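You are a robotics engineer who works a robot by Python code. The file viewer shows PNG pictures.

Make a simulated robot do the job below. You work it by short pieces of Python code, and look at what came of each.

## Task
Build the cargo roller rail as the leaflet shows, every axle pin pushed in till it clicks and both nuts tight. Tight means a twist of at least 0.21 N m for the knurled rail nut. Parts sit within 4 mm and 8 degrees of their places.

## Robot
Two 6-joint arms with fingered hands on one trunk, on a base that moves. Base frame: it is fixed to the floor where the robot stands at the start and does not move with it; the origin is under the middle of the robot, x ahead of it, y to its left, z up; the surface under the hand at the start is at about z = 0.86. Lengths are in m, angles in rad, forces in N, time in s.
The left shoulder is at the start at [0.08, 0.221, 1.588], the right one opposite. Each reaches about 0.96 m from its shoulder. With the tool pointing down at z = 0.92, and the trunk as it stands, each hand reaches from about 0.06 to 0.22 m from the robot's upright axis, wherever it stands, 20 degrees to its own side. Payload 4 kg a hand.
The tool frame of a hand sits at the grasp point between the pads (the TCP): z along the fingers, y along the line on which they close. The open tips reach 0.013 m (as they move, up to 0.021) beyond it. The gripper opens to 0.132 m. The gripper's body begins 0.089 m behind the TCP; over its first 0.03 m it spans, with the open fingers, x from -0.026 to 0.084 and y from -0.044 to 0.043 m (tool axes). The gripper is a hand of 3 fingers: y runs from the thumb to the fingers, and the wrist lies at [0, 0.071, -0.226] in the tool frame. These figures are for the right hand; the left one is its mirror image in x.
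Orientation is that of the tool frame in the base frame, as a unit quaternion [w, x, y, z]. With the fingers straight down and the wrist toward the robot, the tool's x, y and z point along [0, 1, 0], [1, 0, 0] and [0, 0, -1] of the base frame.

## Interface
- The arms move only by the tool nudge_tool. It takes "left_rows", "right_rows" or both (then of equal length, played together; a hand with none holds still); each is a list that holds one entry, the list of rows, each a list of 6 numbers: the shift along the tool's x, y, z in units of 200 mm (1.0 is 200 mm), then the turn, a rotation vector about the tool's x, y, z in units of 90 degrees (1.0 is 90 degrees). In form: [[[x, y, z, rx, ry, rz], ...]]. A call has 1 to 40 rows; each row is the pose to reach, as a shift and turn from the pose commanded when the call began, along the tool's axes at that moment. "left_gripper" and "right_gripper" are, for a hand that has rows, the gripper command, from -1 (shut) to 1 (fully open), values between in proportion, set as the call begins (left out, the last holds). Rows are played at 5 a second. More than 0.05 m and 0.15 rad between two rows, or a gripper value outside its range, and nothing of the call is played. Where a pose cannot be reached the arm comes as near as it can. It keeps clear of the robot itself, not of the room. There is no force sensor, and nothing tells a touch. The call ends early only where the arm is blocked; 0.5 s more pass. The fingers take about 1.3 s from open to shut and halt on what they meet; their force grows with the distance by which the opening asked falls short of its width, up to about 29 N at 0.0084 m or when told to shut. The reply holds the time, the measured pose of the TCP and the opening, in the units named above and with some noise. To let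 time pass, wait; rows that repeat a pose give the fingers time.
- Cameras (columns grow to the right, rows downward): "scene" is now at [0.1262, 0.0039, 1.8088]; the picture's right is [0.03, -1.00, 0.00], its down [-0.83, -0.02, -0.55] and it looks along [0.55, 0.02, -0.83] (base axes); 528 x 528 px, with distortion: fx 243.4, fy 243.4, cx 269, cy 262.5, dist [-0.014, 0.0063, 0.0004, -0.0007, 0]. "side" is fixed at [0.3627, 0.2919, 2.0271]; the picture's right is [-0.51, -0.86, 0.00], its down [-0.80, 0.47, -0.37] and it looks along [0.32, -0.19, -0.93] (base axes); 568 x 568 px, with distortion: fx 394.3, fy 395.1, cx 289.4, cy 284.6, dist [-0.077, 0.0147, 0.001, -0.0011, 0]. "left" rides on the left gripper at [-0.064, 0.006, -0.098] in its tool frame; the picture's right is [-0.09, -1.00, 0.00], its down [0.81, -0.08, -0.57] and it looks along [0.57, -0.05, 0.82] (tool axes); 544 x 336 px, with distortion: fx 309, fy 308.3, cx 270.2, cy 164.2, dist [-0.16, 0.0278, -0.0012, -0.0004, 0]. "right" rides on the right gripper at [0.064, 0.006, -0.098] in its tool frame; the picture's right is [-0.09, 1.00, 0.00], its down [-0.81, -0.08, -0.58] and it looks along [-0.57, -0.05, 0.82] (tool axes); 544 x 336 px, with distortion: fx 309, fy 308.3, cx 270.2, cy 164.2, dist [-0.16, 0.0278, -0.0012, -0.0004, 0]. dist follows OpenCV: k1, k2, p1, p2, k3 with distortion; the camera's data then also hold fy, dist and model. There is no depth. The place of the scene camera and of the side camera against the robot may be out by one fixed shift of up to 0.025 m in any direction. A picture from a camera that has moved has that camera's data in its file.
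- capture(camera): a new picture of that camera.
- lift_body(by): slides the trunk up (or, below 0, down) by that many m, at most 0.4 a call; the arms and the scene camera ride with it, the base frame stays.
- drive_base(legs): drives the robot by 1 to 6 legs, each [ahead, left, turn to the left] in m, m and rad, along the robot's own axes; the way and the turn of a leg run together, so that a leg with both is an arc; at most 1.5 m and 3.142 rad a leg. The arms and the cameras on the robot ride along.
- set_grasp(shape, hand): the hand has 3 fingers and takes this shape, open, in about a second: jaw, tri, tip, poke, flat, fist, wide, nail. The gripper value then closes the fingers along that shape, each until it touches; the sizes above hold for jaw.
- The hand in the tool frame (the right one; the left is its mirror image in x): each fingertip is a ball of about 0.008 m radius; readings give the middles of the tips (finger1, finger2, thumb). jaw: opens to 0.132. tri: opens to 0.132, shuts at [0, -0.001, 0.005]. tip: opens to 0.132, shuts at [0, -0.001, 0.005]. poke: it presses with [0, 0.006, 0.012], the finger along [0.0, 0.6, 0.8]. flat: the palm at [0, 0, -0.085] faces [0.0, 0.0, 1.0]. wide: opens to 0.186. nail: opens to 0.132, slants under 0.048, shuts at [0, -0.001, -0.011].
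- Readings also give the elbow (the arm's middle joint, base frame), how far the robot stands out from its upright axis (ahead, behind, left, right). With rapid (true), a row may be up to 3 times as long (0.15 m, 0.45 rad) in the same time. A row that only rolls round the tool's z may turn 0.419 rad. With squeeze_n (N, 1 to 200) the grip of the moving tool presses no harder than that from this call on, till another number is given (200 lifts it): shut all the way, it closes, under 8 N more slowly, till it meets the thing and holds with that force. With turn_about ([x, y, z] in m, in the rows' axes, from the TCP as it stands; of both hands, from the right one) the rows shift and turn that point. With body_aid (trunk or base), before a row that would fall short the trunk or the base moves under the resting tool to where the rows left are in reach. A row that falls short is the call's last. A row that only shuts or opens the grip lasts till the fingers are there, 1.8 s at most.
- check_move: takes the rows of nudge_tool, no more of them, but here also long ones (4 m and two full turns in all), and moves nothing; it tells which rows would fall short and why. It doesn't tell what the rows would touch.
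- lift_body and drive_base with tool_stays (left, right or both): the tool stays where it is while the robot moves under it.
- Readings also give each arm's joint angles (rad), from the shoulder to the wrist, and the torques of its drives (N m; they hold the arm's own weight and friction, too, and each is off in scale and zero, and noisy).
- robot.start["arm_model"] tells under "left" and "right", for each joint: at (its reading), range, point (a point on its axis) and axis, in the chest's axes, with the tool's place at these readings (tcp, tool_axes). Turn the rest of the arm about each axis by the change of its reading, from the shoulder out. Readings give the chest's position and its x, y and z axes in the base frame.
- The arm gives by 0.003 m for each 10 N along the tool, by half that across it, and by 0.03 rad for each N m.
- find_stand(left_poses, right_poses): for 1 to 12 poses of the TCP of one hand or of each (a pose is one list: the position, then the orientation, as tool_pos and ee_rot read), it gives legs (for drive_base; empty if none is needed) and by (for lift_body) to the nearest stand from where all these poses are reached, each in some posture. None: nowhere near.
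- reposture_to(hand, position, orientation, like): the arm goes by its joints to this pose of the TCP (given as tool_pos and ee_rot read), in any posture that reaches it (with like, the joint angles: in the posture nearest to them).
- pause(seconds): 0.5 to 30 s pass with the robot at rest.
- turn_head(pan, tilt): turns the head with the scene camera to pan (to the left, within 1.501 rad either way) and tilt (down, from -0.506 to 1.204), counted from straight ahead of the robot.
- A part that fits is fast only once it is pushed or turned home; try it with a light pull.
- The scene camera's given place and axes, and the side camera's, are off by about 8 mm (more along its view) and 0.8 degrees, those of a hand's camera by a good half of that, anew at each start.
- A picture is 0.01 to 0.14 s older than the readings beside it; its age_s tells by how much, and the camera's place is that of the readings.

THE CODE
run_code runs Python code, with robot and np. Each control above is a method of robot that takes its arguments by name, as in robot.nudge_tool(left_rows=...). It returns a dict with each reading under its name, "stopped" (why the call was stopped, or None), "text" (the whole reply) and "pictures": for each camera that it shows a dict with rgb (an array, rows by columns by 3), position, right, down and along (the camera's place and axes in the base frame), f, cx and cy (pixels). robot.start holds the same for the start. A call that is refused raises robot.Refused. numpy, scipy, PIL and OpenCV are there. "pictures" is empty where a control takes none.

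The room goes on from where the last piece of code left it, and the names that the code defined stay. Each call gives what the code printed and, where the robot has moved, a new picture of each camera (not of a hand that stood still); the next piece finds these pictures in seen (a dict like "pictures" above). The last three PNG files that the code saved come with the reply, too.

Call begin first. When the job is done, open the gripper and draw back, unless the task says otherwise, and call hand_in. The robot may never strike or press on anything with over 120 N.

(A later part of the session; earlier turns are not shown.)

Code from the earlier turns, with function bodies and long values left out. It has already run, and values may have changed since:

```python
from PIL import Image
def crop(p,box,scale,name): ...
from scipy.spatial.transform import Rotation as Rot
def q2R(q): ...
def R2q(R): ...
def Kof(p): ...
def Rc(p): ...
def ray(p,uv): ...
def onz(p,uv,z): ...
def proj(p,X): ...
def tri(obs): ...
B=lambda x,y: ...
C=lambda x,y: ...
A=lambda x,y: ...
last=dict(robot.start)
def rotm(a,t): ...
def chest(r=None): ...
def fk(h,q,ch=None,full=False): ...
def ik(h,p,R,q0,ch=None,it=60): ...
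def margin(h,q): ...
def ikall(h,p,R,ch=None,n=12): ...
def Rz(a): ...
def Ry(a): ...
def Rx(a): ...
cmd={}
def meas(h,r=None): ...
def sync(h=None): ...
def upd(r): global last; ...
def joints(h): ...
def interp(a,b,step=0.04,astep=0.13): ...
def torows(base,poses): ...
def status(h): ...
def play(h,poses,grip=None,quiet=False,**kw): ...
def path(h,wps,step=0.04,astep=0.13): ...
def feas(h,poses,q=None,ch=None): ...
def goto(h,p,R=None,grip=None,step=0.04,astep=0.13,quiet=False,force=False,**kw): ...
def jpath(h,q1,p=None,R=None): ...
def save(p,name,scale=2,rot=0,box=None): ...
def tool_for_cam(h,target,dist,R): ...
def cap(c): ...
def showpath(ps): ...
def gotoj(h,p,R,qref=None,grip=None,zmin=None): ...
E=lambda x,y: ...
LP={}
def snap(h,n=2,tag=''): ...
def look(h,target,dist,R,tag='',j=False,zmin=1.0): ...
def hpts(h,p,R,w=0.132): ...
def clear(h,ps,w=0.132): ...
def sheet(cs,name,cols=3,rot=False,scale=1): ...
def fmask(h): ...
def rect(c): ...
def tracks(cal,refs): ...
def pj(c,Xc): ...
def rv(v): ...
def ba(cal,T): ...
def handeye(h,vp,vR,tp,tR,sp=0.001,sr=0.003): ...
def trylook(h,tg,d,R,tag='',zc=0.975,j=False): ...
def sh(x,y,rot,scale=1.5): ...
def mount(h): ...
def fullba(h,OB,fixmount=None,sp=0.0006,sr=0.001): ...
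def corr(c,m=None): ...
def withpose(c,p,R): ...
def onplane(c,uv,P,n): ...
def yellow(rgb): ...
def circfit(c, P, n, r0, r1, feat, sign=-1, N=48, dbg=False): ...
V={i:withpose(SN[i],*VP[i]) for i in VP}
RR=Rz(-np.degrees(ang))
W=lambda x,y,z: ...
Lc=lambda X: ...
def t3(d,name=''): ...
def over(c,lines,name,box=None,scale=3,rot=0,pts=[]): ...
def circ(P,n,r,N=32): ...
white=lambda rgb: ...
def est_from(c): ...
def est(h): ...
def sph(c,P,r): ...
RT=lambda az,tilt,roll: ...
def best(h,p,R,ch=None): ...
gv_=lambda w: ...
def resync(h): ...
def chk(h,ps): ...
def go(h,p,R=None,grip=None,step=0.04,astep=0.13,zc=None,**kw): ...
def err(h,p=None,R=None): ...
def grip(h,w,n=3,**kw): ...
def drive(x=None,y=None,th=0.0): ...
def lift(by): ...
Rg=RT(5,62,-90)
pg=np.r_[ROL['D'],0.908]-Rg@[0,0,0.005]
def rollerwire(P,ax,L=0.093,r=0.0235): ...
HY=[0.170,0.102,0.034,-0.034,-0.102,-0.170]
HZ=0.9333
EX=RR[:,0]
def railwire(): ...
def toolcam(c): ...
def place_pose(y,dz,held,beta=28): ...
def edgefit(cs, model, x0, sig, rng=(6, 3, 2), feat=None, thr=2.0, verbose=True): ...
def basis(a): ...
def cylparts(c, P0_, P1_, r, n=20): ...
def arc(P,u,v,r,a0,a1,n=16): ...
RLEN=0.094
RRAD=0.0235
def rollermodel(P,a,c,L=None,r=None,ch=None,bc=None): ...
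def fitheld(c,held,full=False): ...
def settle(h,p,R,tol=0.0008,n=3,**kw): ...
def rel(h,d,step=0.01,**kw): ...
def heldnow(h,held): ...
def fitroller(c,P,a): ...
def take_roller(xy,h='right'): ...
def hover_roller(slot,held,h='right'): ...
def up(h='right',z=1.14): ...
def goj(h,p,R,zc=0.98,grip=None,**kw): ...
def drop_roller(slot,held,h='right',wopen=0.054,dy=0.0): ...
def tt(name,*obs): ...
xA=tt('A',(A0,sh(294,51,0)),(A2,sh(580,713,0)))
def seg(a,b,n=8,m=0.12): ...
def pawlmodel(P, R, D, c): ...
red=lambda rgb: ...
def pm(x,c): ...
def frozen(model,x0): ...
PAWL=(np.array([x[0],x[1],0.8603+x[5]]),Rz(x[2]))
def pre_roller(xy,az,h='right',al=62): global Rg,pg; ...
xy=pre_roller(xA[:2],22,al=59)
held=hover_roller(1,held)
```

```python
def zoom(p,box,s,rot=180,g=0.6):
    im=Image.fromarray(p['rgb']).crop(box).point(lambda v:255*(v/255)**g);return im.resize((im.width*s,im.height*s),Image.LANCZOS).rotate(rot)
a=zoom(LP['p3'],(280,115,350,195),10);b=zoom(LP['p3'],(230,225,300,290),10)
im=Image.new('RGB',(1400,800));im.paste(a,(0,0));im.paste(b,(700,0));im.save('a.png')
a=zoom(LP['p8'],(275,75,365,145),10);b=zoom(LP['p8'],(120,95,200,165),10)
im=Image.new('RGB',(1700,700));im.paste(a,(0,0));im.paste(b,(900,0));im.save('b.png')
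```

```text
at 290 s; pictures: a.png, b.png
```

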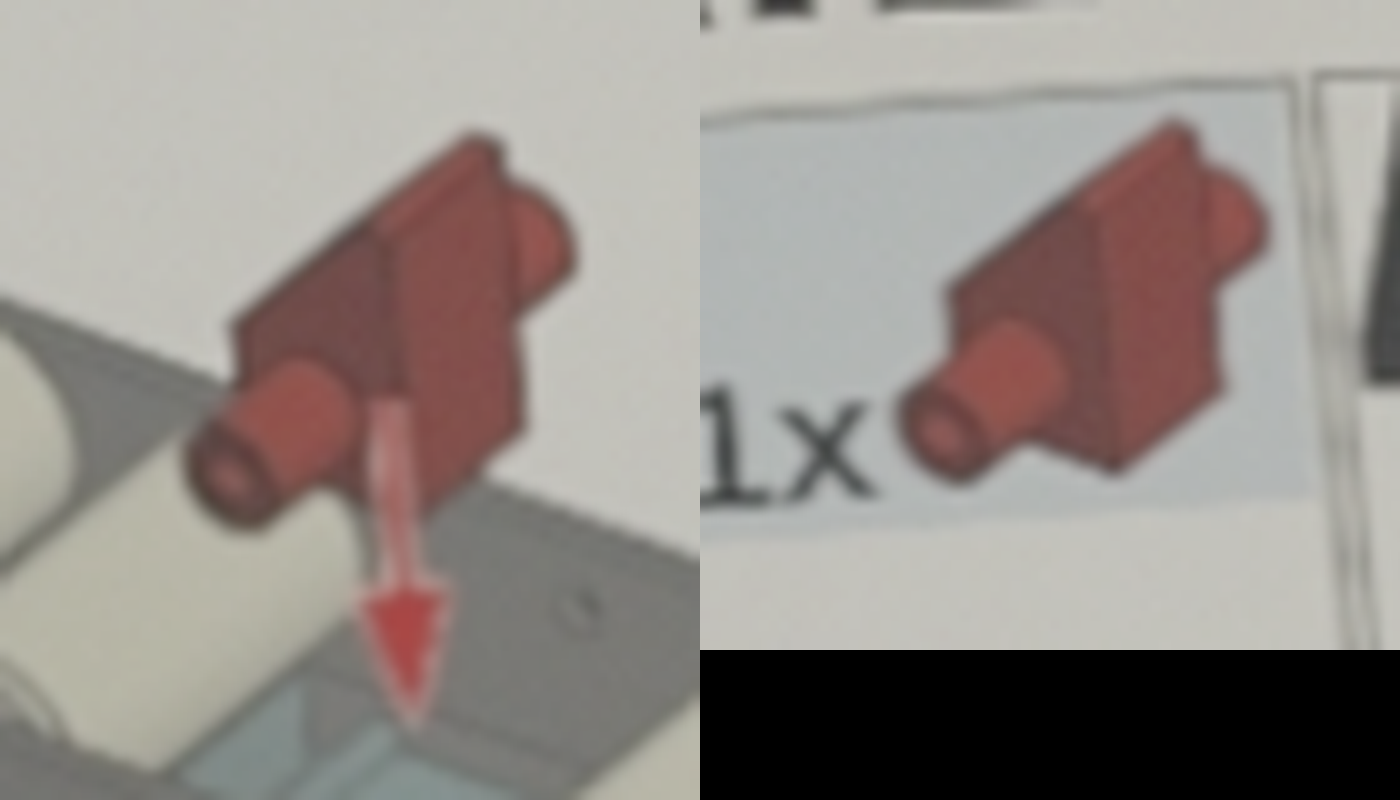

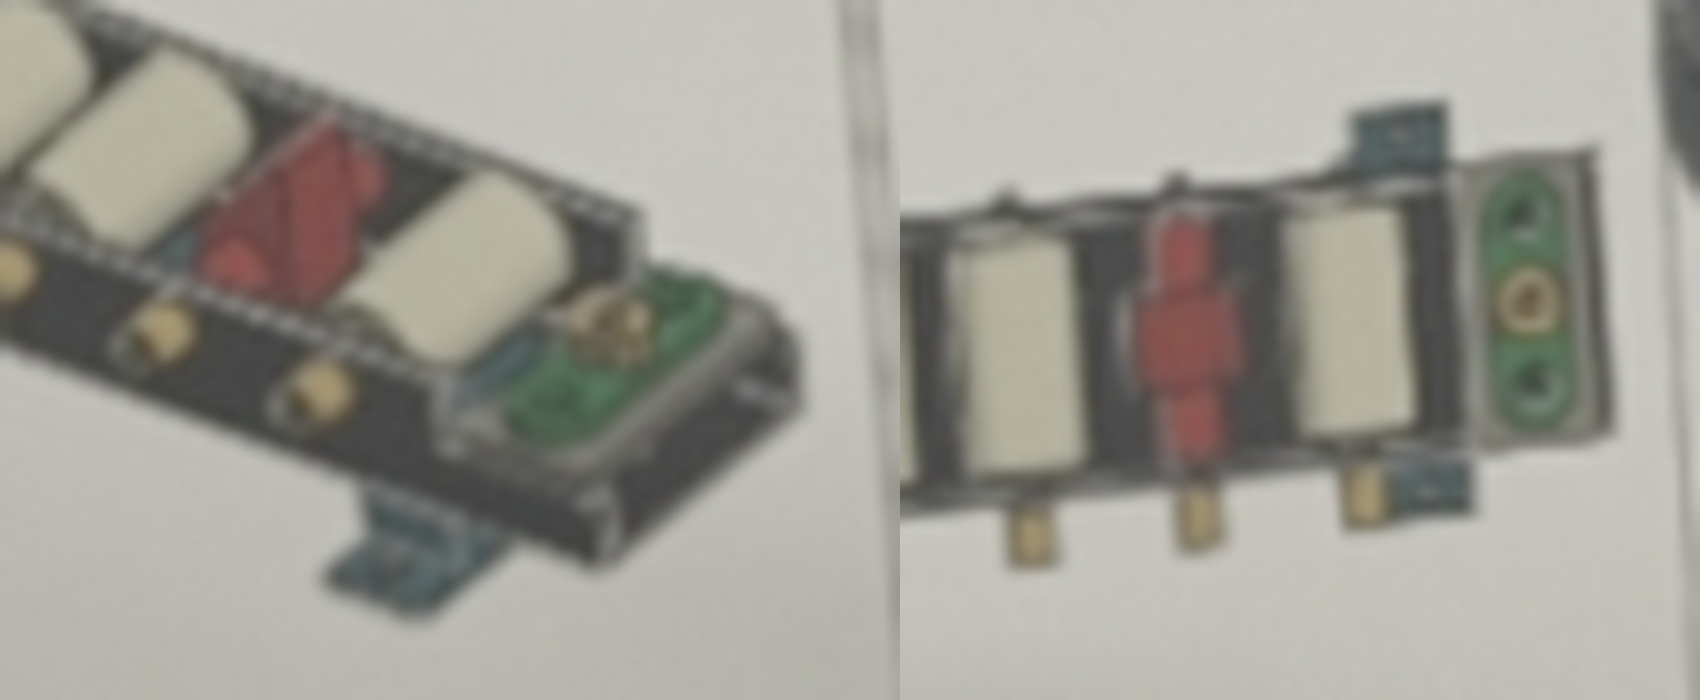

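```python
def seatwire(gi=0.021,go_=0.026,zt=0.9185,zf=0.9133,xh=0.019):
    y=HY[4];L=[]
    for s in(-1,1):
        L.append([W(-xh,y+s*gi,zf),W(xh,y+s*gi,zf)]);L.append([W(-xh,y+s*go_,zt),W(xh,y+s*go_,zt)])
    L.append([W(xh,y-gi,zf),W(xh,y+gi,zf)]);L.append([W(-xh,y-gi,zf),W(-xh,y+gi,zf)])
    return L
ims=[]
for c in[V[21],V[23],V[13],V[12],V[14],V[22]]:
    u,v=proj(c,W(0,HY[4],0.915))[0].astype(int);ims.append(np.array(over(c,seatwire(),None,(u-50,v-40,u+50,v+40),5.5,rot=c['i']<18)))
save(np.vstack([np.hstack(ims[:3]),np.hstack(ims[3:])]),'a.png',1)
for bx,by,dz in((0.2,0.3,-0.1),(0.24,0.35,-0.1),(0.24,0.3,-0.15)):
    ch=(np.array([bx,by,1.587+dz]),np.eye(3));print(bx,by,dz,best('right',[0.93,0.254,0.89],RT(0,0,-79),ch),best('right',[0.93,0.254,0.99],RT(0,0,-79),ch))
for bx,by,dz in((0.1,0.1,-0.1),(0.14,0.1,-0.1),(0.1,0.1,-0.15)):
    ch=(np.array([bx,by,1.587+dz]),np.eye(3));print(bx,by,dz,best('right',W(0,-0.102,0.94),RT(0,0,88),ch),best('right',W(0,-0.102,1.03),RT(0,0,88),ch))
```

```text
0.2 0.3 -0.1 None None
0.24 0.35 -0.1 None [-0.0895  0.7657  0.      0.8298  0.6965 -1.6577  1.5101]
0.24 0.3 -0.15 [-0.1678  0.8651  0.      0.4933  0.7066 -1.4261  1.4169] [-0.1678  0.7889  0.      0.9323  0.7052 -1.7035  1.6517]
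0.1 0.1 -0.1 None None
0.14 0.1 -0.1 None None
0.1 0.1 -0.15 None None
at 290 s; pictures: a.png
```

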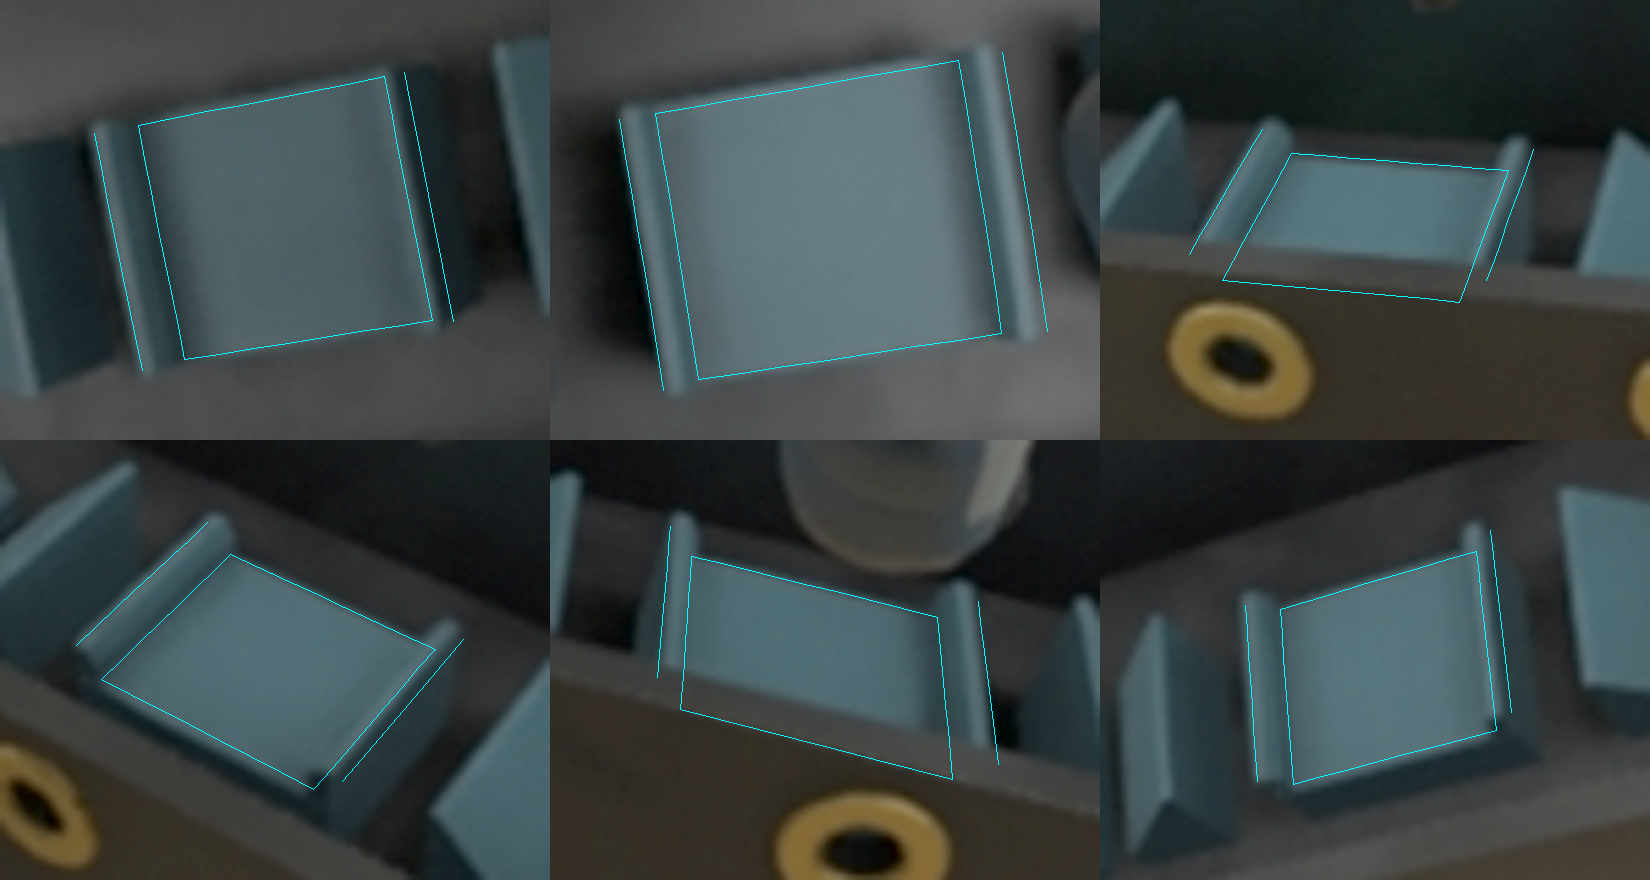

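```python
def ikq(h,p,R,ch,side=None):
    outs=[]
    for q0 in([0,0.5,0,1.2,-0.7,-1.5,-1.5],[0,0.5,0,1.2,0.7,-1.5,1.5],[0,0.5,0,1.2,0,-1.7,0],[0,0.5,0,1.2,-0.2,-1.2,-2.7],[0,0.5,0,1.2,0.2,-1.2,2.7]):
        q,e=ik(h,np.array(p,float),R,q0,ch,30)
        if e<1e-3 and q[5]<0: return q
    return None
def scan(poses,xs,ys,dzs,h='right',top=6):
    out=[]
    for bx in xs:
        for by in ys:
            for dz in dzs:
                ch=(np.array([bx,by,1.587+dz]),np.eye(3));m=9;qs=[];ez=9
                for p,R in poses:
                    q=ikq(h,p,R,ch)
                    if q is None: m=-1;break
                    m=min(m,margin(h,q),q[3]-0.3);qs.append(q);ez=min(ez,fk(h,q,ch,True)[2][2,2])
                if m>0: out.append((round(m,2),bx,by,dz,'elbow z %.2f'%ez,np.round(qs[0],2).tolist()))
    out.sort(key=lambda a:-a[0])
    for o in out[:top]: print(o)
    print()
scan([([0.93,0.254,z],RT(0,0,-79)) for z in(0.89,1.0)],[0.2,0.25,0.29],[0.15,0.25,0.35],[-0.05,-0.1,-0.15,-0.2])
scan([(W(0,-0.102,z),RT(0,0,88)) for z in(0.94,1.03)],[0,0.05,0.1,0.15],[-0.1,0.05,0.2,0.3],[0,-0.05,-0.1,-0.15,-0.2])
print(ikq('right',W(0,-0.102,0.94),RT(0,0,88),(np.array([0.1,0.1,1.487]),np.eye(3))))
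```

```text
(np.float64(0.33), 0.29, 0.15, -0.2, 'elbow z 1.15', [-0.42, 0.77, 0.0, 0.81, 0.68, -1.44, 1.76])
(np.float64(0.33), 0.29, 0.25, -0.1, 'elbow z 1.21', [-0.26, 0.71, 0.0, 0.63, 0.72, -1.35, 1.48])
(np.float64(0.27), 0.29, 0.15, -0.15, 'elbow z 1.20', [-0.42, 0.83, 0.0, 0.57, 0.71, -1.29, 1.63])
(np.float64(0.26), 0.29, 0.25, -0.15, 'elbow z 1.16', [-0.26, 0.65, 0.0, 0.89, 0.7, -1.5, 1.61])
(np.float64(0.24), 0.25, 0.25, -0.2, 'elbow z 1.15', [-0.25, 0.8, 0.0, 0.77, 0.7, -1.53, 1.61])
(np.float64(0.22), 0.29, 0.35, -0.1, 'elbow z 1.20', [-0.1, 0.62, 0.0, 0.8, 0.7, -1.52, 1.4])

(np.float64(0.41), 0.15, 0.3, 0, 'elbow z 1.25', [0.14, 0.42, 0.0, 0.99, -0.71, -1.38, -1.54])
(np.float64(0.36), 0.1, 0.3, -0.05, 'elbow z 1.23', [0.13, 0.56, 0.0, 0.9, -0.7, -1.43, -1.57])
(np.float64(0.35), 0.1, 0.2, 0, 'elbow z 1.28', [-0.05, 0.62, 0.0, 0.65, -0.71, -1.39, -1.31])
(np.float64(0.34), 0.05, 0.3, -0.1, 'elbow z 1.23', [0.12, 0.73, 0.0, 0.74, -0.7, -1.45, -1.57])
(np.float64(0.31), 0.1, 0.3, 0, 'elbow z 1.28', [0.13, 0.64, 0.0, 0.61, -0.74, -1.27, -1.43])
(np.float64(0.3), 0.15, 0.3, -0.05, 'elbow z 1.20', [0.14, 0.38, 0.0, 1.19, -0.7, -1.5, -1.65])

[-0.2242  0.5667  0.      1.0347 -0.6855 -1.7625 -1.3922]
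at 290 s; pictures: none, as the robot has not moved
```

```python
def goj(h,p,R,zc=0.98,grip=None,**kw):
    p=np.array(p,float);s=[q for q in ikall(h,p,R) if q[5]<0];q=ikq(h,p,R,chest())
    if q is not None: s.append(q)
    if not s: raise Exception('no ik')
    ps=jpath(h,min(s,key=lambda q:np.abs(q-joints(h)).sum()),p,R);c=clear(h,ps)
    if c[0]<zc or c[1]<0.04: raise Exception('clearance %s'%(c,))
    big=max(np.linalg.norm(Rot.from_matrix(cmd[h][1].T@a[1]).as_rotvec()) for a in ps)>2.6 or len(ps)>40
    for seg_ in ([ps[:len(ps)//2],ps[len(ps)//2:]] if big else [ps]):
        t=chk(h,seg_)
        if 'every row is in reach' not in t: raise Exception(t)
        if not play(h,seg_,grip,quiet=True,**kw): raise Exception('stopped')
def trunk(dz): 
    d=1.5874+dz-last['chest position'][2]
    if abs(d)>0.004: lift(float(d))
up(z=1.16);trunk(-0.14);drive(0.27,0.25)
Rg=RT(0,0,-79.1);pg=PAWL[0]+[0,0,0.010]
goj('right',pg+[0,0,0.14],Rg,zc=0.99,grip=gv_(0.066));resync('right')
go('right',pg+[0,0,0.075],Rg);err('right')
PD=np.array([.02,.02,.02,.012,.045,.008,.018,.047,.011])
def fitpawl(c,P,R,free=False,rng=(6,3,2)):
    un=lambda x:(P+x[:3],rv(x[3:6])@R)
    x=edgefit([c],lambda x,c:pawlmodel(*un(x),PD,c),[0]*6,[.003,.003,.003,.04,.04,.04] if free else [.003,.003,.0005,.003,.003,.04],rng=rng,feat=red,thr=1.5)
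    return un(x)
c=corr(snap('right'));P_,R_=fitpawl(c,*PAWL);print(P_,np.degrees(Rot.from_matrix(R_).as_rotvec()))
over(c,pawlmodel(P_,R_,PD,c),'a.png',None,2.5)
```

```text
lift None [0.0981, 0.3407, 1.4464]
drive None [0.2679, 0.2533, -0.022] [0.2719, 0.2528, 1.4479]
right at [0.9306 0.2546 0.9663] err mm [0.4 0.5 1.4] deg [-0.2  -0.03  0.2 ] w 0.0652 q [-0.28  0.7   0.    1.    0.7  -1.63  1.7 ]
fit n 102 med px 0.27 inl 0.92
[0.9295 0.2536 0.8816] [ 0.1016  0.8488 11.1112]
at 304 s; pictures: scene, right, left, side, a.png
```

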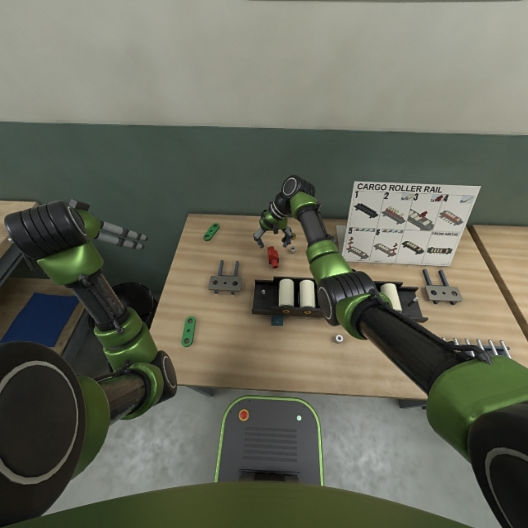

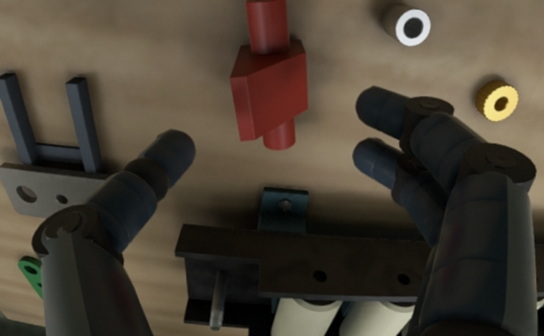

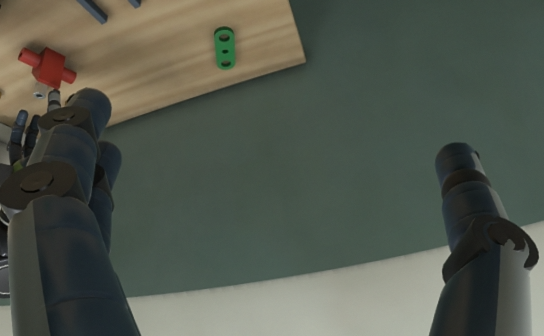

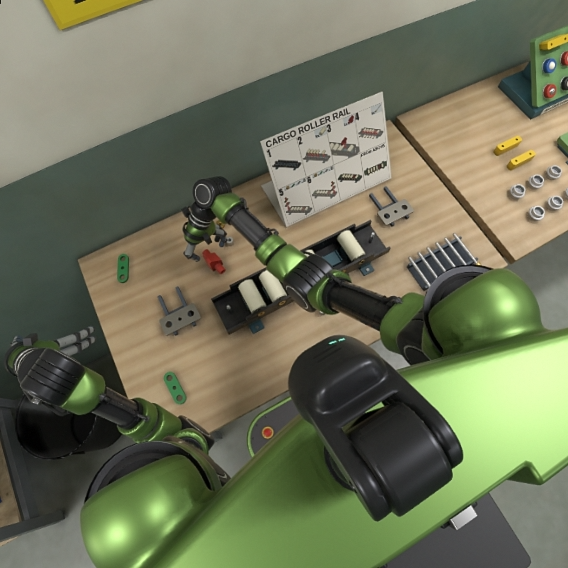

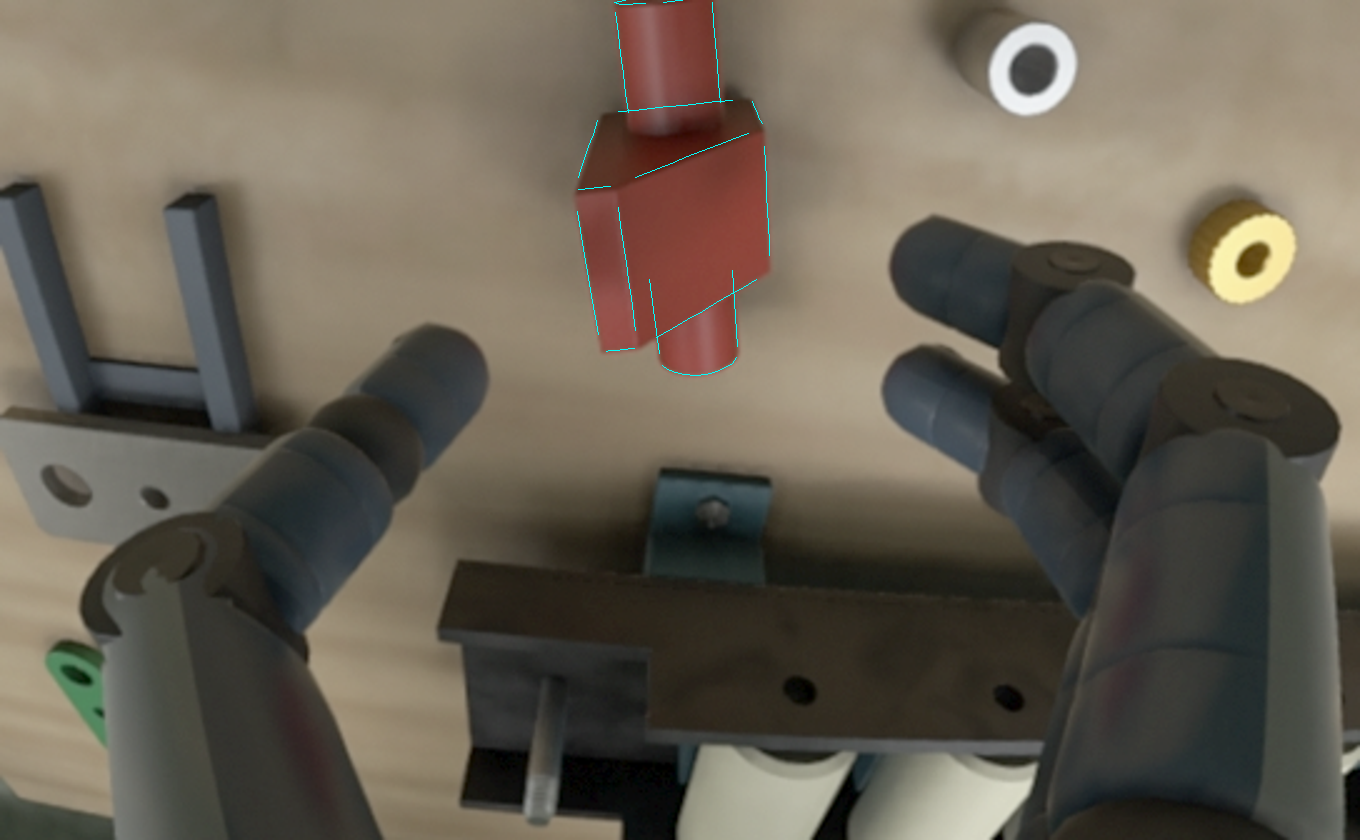

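```python
pg=np.r_[P_[:2],0.8808+0.010]
go('right',pg+[0,0,0.02],Rg,step=0.02);settle('right',pg+[0,0,0.02],Rg)
rel('right',[0,0,-0.02]);err('right',pg,Rg)
grip('right',0.047,2);print(grip('right',0,4,squeeze_n=15),last['right_fingertips'])
e=est('right');hp=(e[1].T@(np.r_[P_[:2],0.8808]-e[0]),e[1].T@Rz(11))
rel('right',[0,0,0.03]);rel('right',[0,0,0.10],step=0.03)
c=snap('right');tc=toolcam(c);hp2=fitpawl(tc,*hp,free=True);print(hp,hp2)
over(tc,pawlmodel(*hp2,PD,tc),'a.png',(120,20,420,300),3.5)
```

```text
right at [0.9294 0.2545 0.9104] err mm [-0.   0.9 -0.4] deg [0.22 0.1  0.15] w 0.0652 q [-0.28  0.71  0.    0.83  0.7  -1.5   1.59]
right at [0.9294 0.2533 0.89  ] err mm [-0.1 -0.3 -0.8] deg [-0.29  0.08  0.15] w 0.0652 q [-0.28  0.73  0.    0.73  0.7  -1.44  1.55]
0.0357 [[0.0127, 0.0263, 0.0052], [-0.0114, 0.0255, 0.0051], [0.0, -0.0243, 0.0031]]
fit n 99 med px 0.52 inl 0.62
(array([-0.0006, -0.0009,  0.0093]), array([[ 1.    ,  0.0013, -0.0033],
       [ 0.0013, -1.    ,  0.006 ],
       [-0.0033, -0.006 , -1.    ]])) (array([0.0014, 0.0003, 0.0081]), array([[ 0.9999,  0.0065,  0.0105],
       [ 0.0062, -0.9995,  0.03  ],
       [ 0.0106, -0.0299, -0.9995]]))
at 315 s; pictures: scene, right, side, a.png
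```

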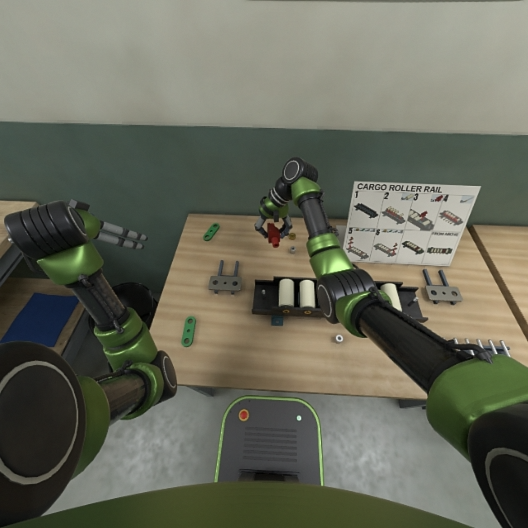

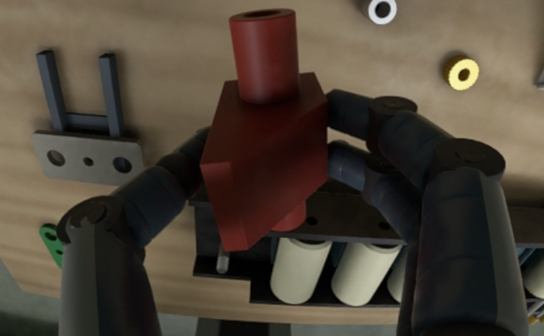

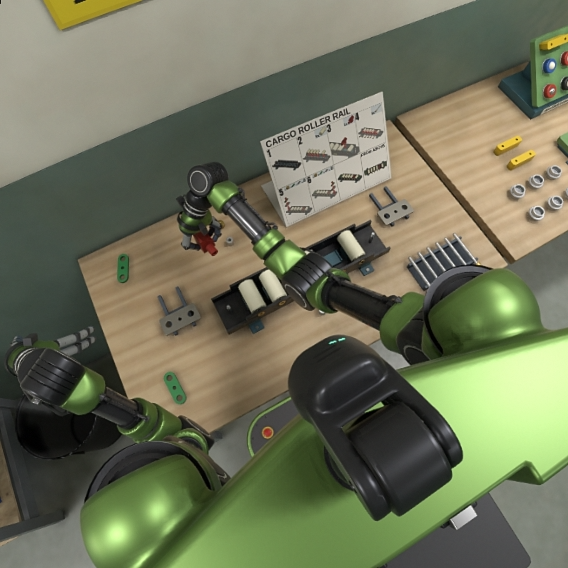

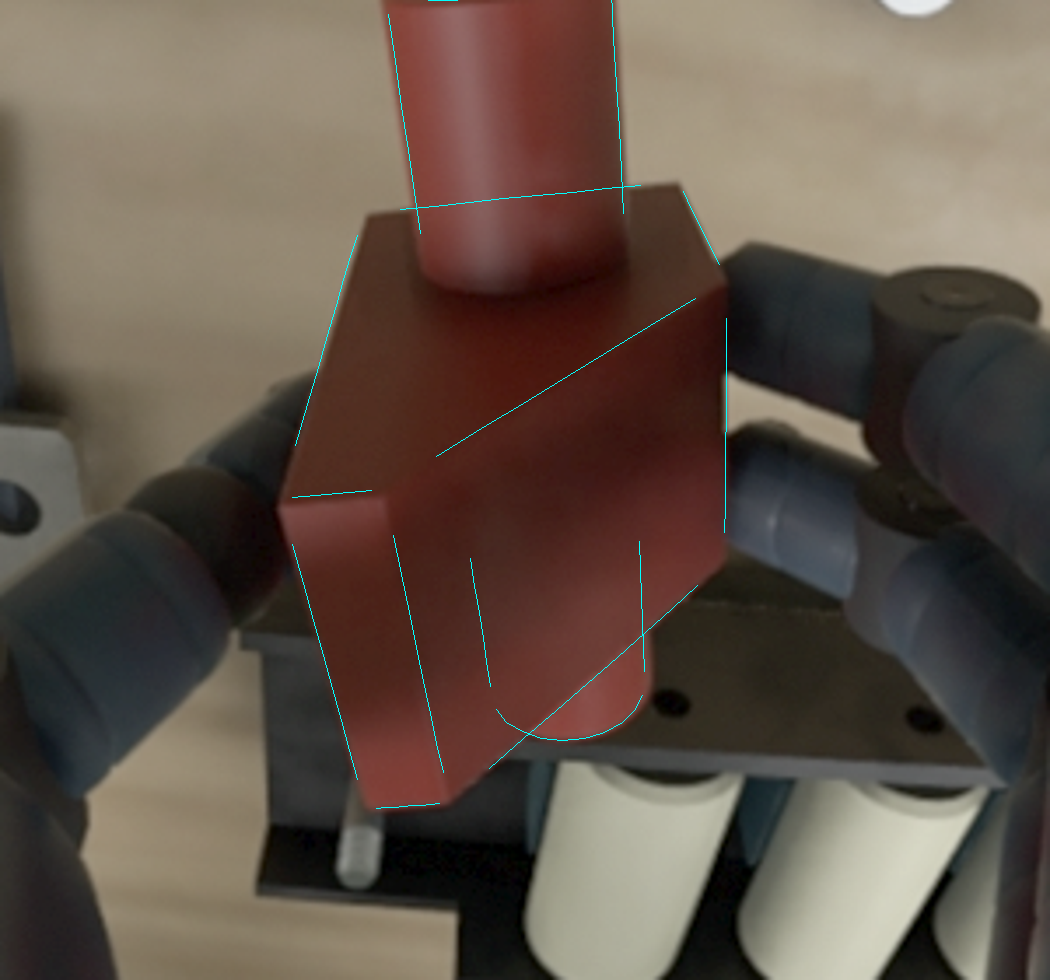

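```python
PD[8]=0.0118
def fitpawl(c,P,R,rng=(5,3,2)):
    un=lambda x:(P+x[:3],rv(x[3:6])@R)
    x=edgefit([c],lambda x,c:pawlmodel(*un(x),PD,c),[0]*6,[.002,.002,.002,.04,.04,.04],rng=rng,thr=1.5)
    return un(x)
hp=fitpawl(tc,*hp2);print(hp)
go('right',[0.88,0.2,1.08],RT(0,15,-85),zc=1.0)
trunk(-0.05);drive(0.10,0.2)
RPW=RR@Rz(180)
def pawl_pose(hp,dz):
    R=RPW@hp[1].T;return W(0,HY[4],HZ+dz)-R@hp[0],R
pp,Rp=pawl_pose(hp,0.0)
goj('right',pp+[0,0,0.17],RT(0,12,88),zc=1.05);resync('right')
c=snap('right');hp=fitpawl(toolcam(c),*hp);print(hp)
pp,Rp=pawl_pose(hp,0.0);go('right',pp+[0,0,0.06],Rp,step=0.03);settle('right',pp+[0,0,0.06],Rp)
c=snap('right');hp=fitpawl(toolcam(c),*hp);print(hp);p,R=est_from(c);c=corr(c)
over(c,railwire()+seatwire(go_=0.025)+sum([rollermodel(W(0,HY[k],HZ),-EX,c)[:2] for k in(2,3,5)],[])+pawlmodel(p+R@hp[0],R@hp[1],PD,c),'a.png',None,3,1)
```

```text
fit n 103 med px 0.34 inl 0.79
(array([0.0012, 0.0004, 0.0084]), array([[ 1.    ,  0.0038, -0.0013],
       [ 0.0038, -0.9997,  0.0224],
       [-0.0013, -0.0224, -0.9997]]))
lift None [0.2749, 0.2525, 1.5371]
drive None [0.1049, 0.1954, -0.021] [0.1044, 0.1968, 1.5369]
fit n 110 med px 0.27 inl 0.90
(array([ 0.0013, -0.0009,  0.0095]), array([[ 0.9999, -0.0001,  0.0112],
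       [ 0.0001, -0.9999, -0.0171],
       [ 0.0112,  0.0171, -0.9998]]))
right at [ 0.7372 -0.0644  1.0033] err mm [ 0.3 -1.1  0.4] deg [-0.39 -0.13  0.19] w 0.0345 q [-0.08  0.5   0.    1.18 -0.73 -1.72 -1.58]
fit n 109 med px 0.25 inl 0.81
(array([ 0.0015, -0.0007,  0.0093]), array([[ 1.    , -0.0014,  0.0089],
       [-0.0013, -0.9999, -0.0167],
       [ 0.0089,  0.0167, -0.9998]]))
at 330 s; pictures: scene, right, left, side, a.png
```

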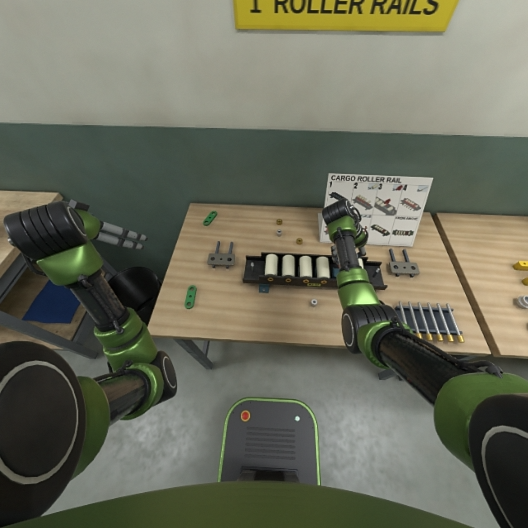

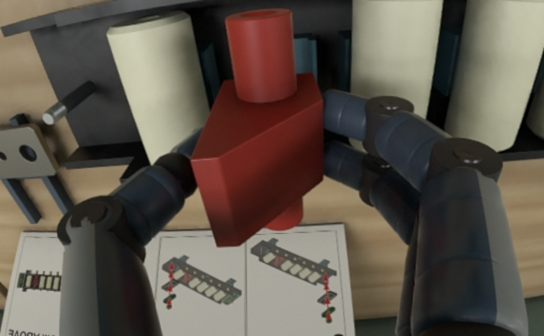

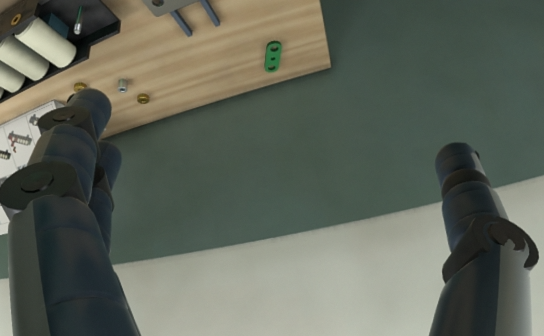

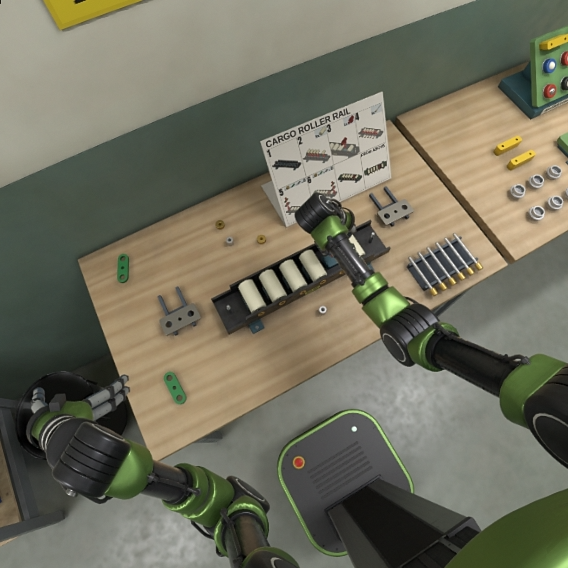

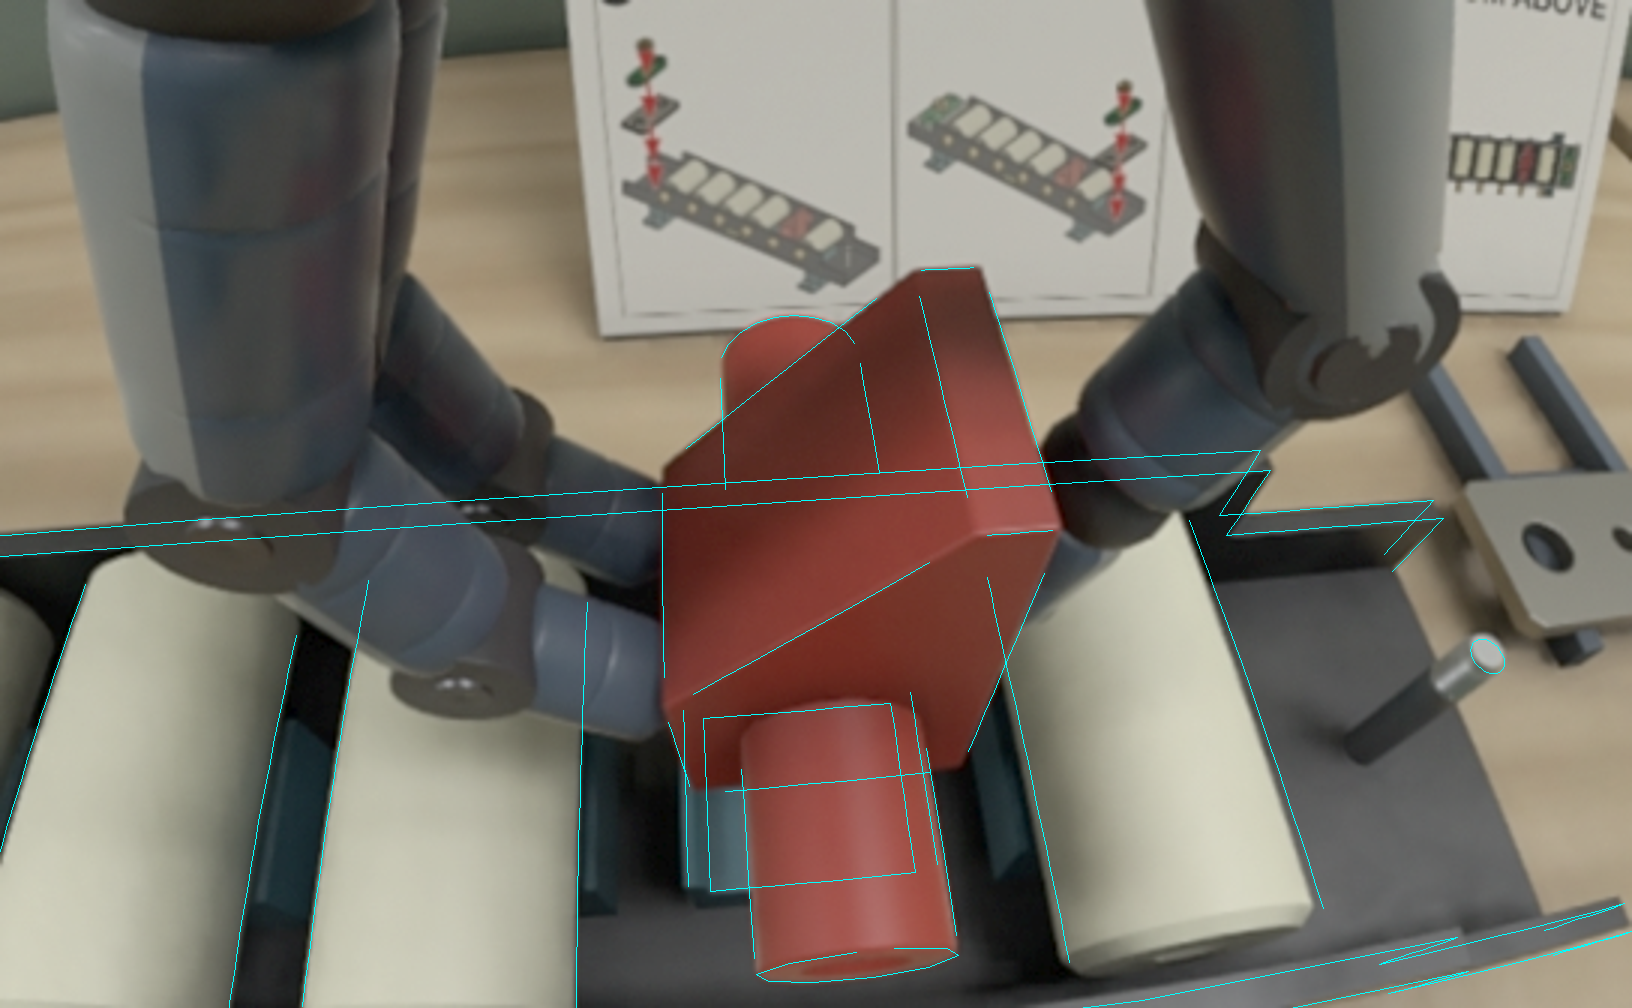

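```python
def railmodel(c,slots=(2,3,5),rings=False,xr=(-0.04,0.03),walls=True):
    L=[]
    for k in slots: L+=cylparts(c,W(xr[0],HY[k],HZ),W(xr[1],HY[k],HZ),RRAD,14)[0]
    if rings:
        for y in HY: L.append(circ(W(-0.0585,y,HZ),EX,0.0106,24)[:-1])
    if walls:
        L.append(seg(W(0.058,-0.213,0.948),W(0.058,0.213,0.948),60,0.02))
        for s in(-1,1):
            L.append(seg(W(0.058,s*0.213,0.921),W(0.058,s*0.279,0.921),10));L.append(seg(W(-0.058,s*0.213,0.921),W(-0.058,s*0.279,0.921),10))
            L.append(circ(W(0,s*0.2445,0.9495),[0,0,1],0.0035,12)[:-1])
    return L
def register(c,model,sig=(.0015,.0015,.001,.002,.002,.003),rng=(5,3,2),piv=None,**kw):
    # returns the camera moved so that the fixed model fits
    piv=c['position'] if piv is None else piv
    def m(x,cc):
        Rm=rv(x[3:6]);return [piv+(L-piv)@Rm.T+x[:3] for L in base]
    base=model(c)
    x=edgefit([c],m,[0]*6,sig,rng=rng,**kw);Rm=rv(x[3:6])
    print(' reg mm',np.round(x[:3]*1000,1),'deg',np.round(np.degrees(x[3:]),2))
    return withpose(c,piv+Rm.T@(c['position']-piv-x[:3]),Rm.T@Rc(c))
def tool_from_true(c):
    tc=toolcam(c);R=Rc(c)@Rc(tc).T;return c['position']-R@tc['position'],R
def pawlnow():
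    global hp
    c=snap('right');hp=fitpawl(toolcam(c),*hp,rng=(3,2));cr=register(corr(c),railmodel);p,R=tool_from_true(cr)
    P=Lc(p+R@hp[0]);Rr=R@hp[1];base_=Lc(p+R@(hp[0]-0.02*hp[1][:,2]))
    print('axle',P-[0,HY[4],HZ],'base y %.4f'%(base_[1]-HY[4]),'rot',np.round(np.degrees(Rot.from_matrix(Rr@RPW.T).as_rotvec()),2));return P-[0,HY[4],HZ],cr
d,cr=pawlnow()
rel('right',RR@[-d[0],-d[1],0]+[0,0,0.022-d[2]],step=0.012);d,cr=pawlnow()
rel('right',RR@[-d[0],-d[1],0]*0.7+[0,0,0.009-d[2]],step=0.008);d,cr=pawlnow()
over(cr,railmodel(cr)+seatwire(go_=0.025),'a.png',None,3,1)
```

```text
fit n 109 med px 0.24 inl 0.84
fit n 107 med px 0.24 inl 0.89
 reg mm [ 0.1  1.2 -2.1] deg [-0.08 -0.35 -0.22]
axle [-0.0005 -0.0019  0.0623] base y -0.0020 rot [-0.31  0.35  0.47]
fit n 111 med px 0.26 inl 0.87
fit n 92 med px 0.25 inl 0.79
 reg mm [ 1.6  1.1 -0.9] deg [-0.01 -0.06 -0.14]
axle [-0.0026  0.0003  0.0228] base y 0.0002 rot [-0.28  0.13  0.31]
fit n 107 med px 0.25 inl 0.88
fit n 86 med px 0.24 inl 0.81
 reg mm [ 3.2  1.1 -2. ] deg [-0.05 -0.01 -0.24]
axle [-0.0004  0.0002  0.0088] base y 0.0001 rot [-0.28 -0.05  0.32]
at 332 s; pictures: scene, right, side, a.png
```

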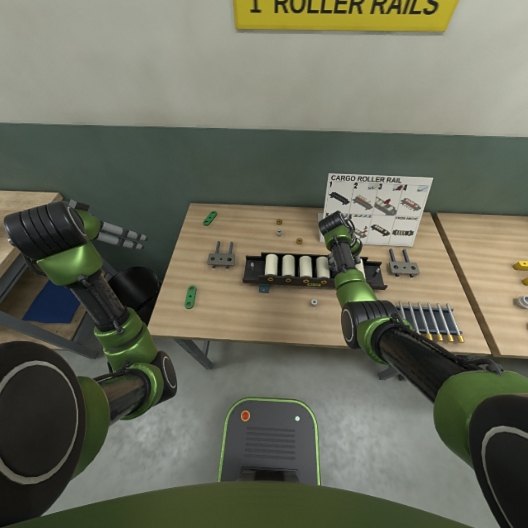

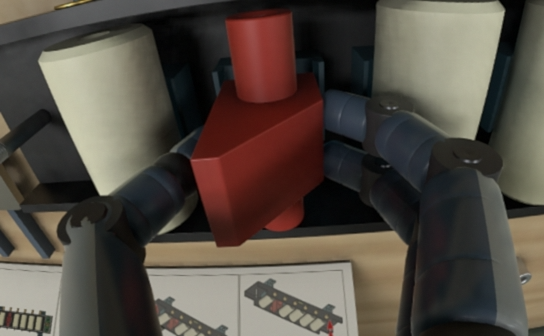

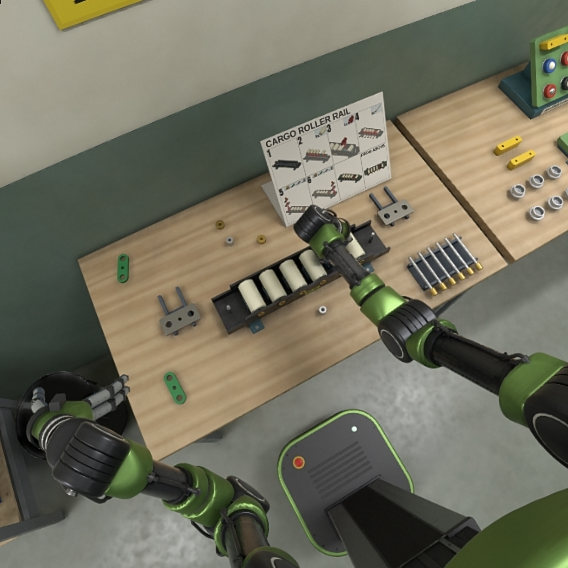

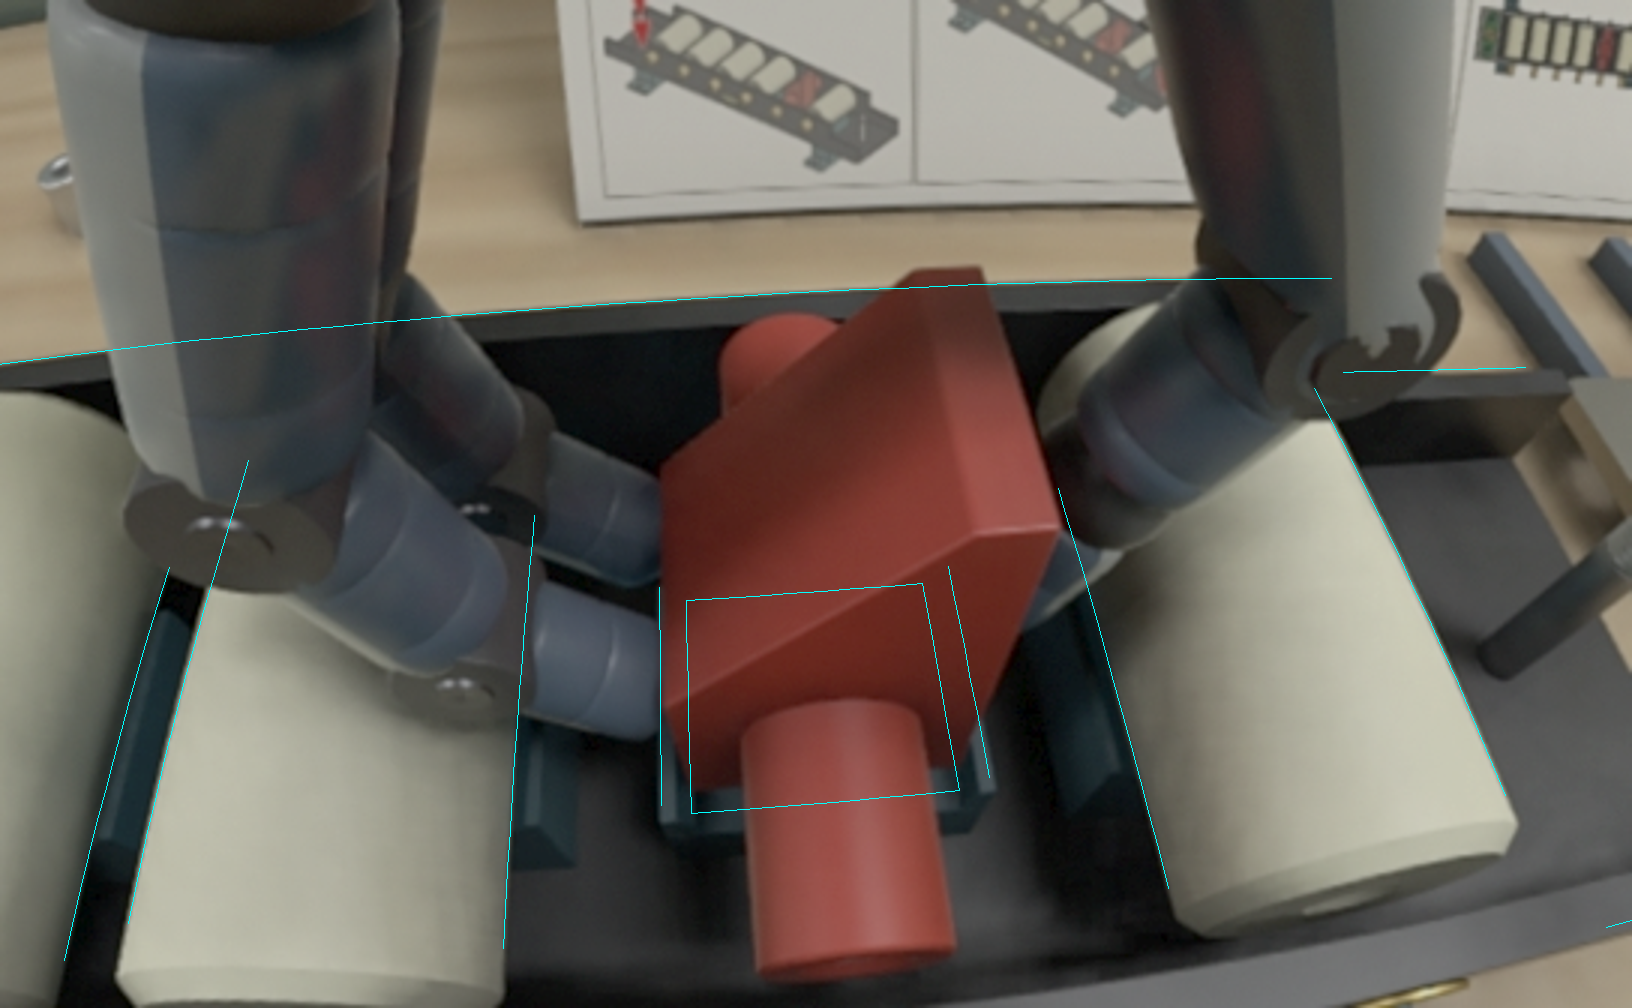

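```python
rel('right',[0,0,-0.008],step=0.004);d,cr=pawlnow();err('right')
if d[2]>0.0012: rel('right',[0,0,-min(d[2],0.003)],step=0.004);d,cr=pawlnow()
print(grip('right',0.045,4));save(snap('right'),'b.png',2,180)
rel('right',[0,0,0.02],step=0.01);rel('right',[0,0,0.05],step=0.02,grip=gv_(0.07))
go('right',W(-0.14,HY[4],1.02),RT(0,25,90),grip=1)
c=register(corr(snap('right')),lambda c:railmodel(c,rings=True))
over(c,railmodel(c,rings=True)+pawlmodel(W(0,HY[4],HZ),RPW,PD,c),'a.png',(120,30,440,240),5,1)
```

```text
fit n 110 med px 0.25 inl 0.89
fit n 90 med px 0.18 inl 0.73
 reg mm [ 2.6  0.5 -0.4] deg [-0.06  0.01 -0.19]
axle [-0.0015 -0.0001  0.    ] base y -0.0001 rot [-0.14 -0.02  0.29]
right at [ 0.738  -0.0632  0.942 ] err mm [-1.   0.6 -1.3] deg [ 0.21 -0.25  0.13] w 0.0345 q [-0.09  0.53  0.    0.96 -0.71 -1.58 -1.45]
0.0443
fit n 254 med px 0.26 inl 0.78
 reg mm [ 0.6  1.7 -0. ] deg [0.03 0.   0.12]
at 338 s; pictures: scene, right, side, b.png, a.png
```

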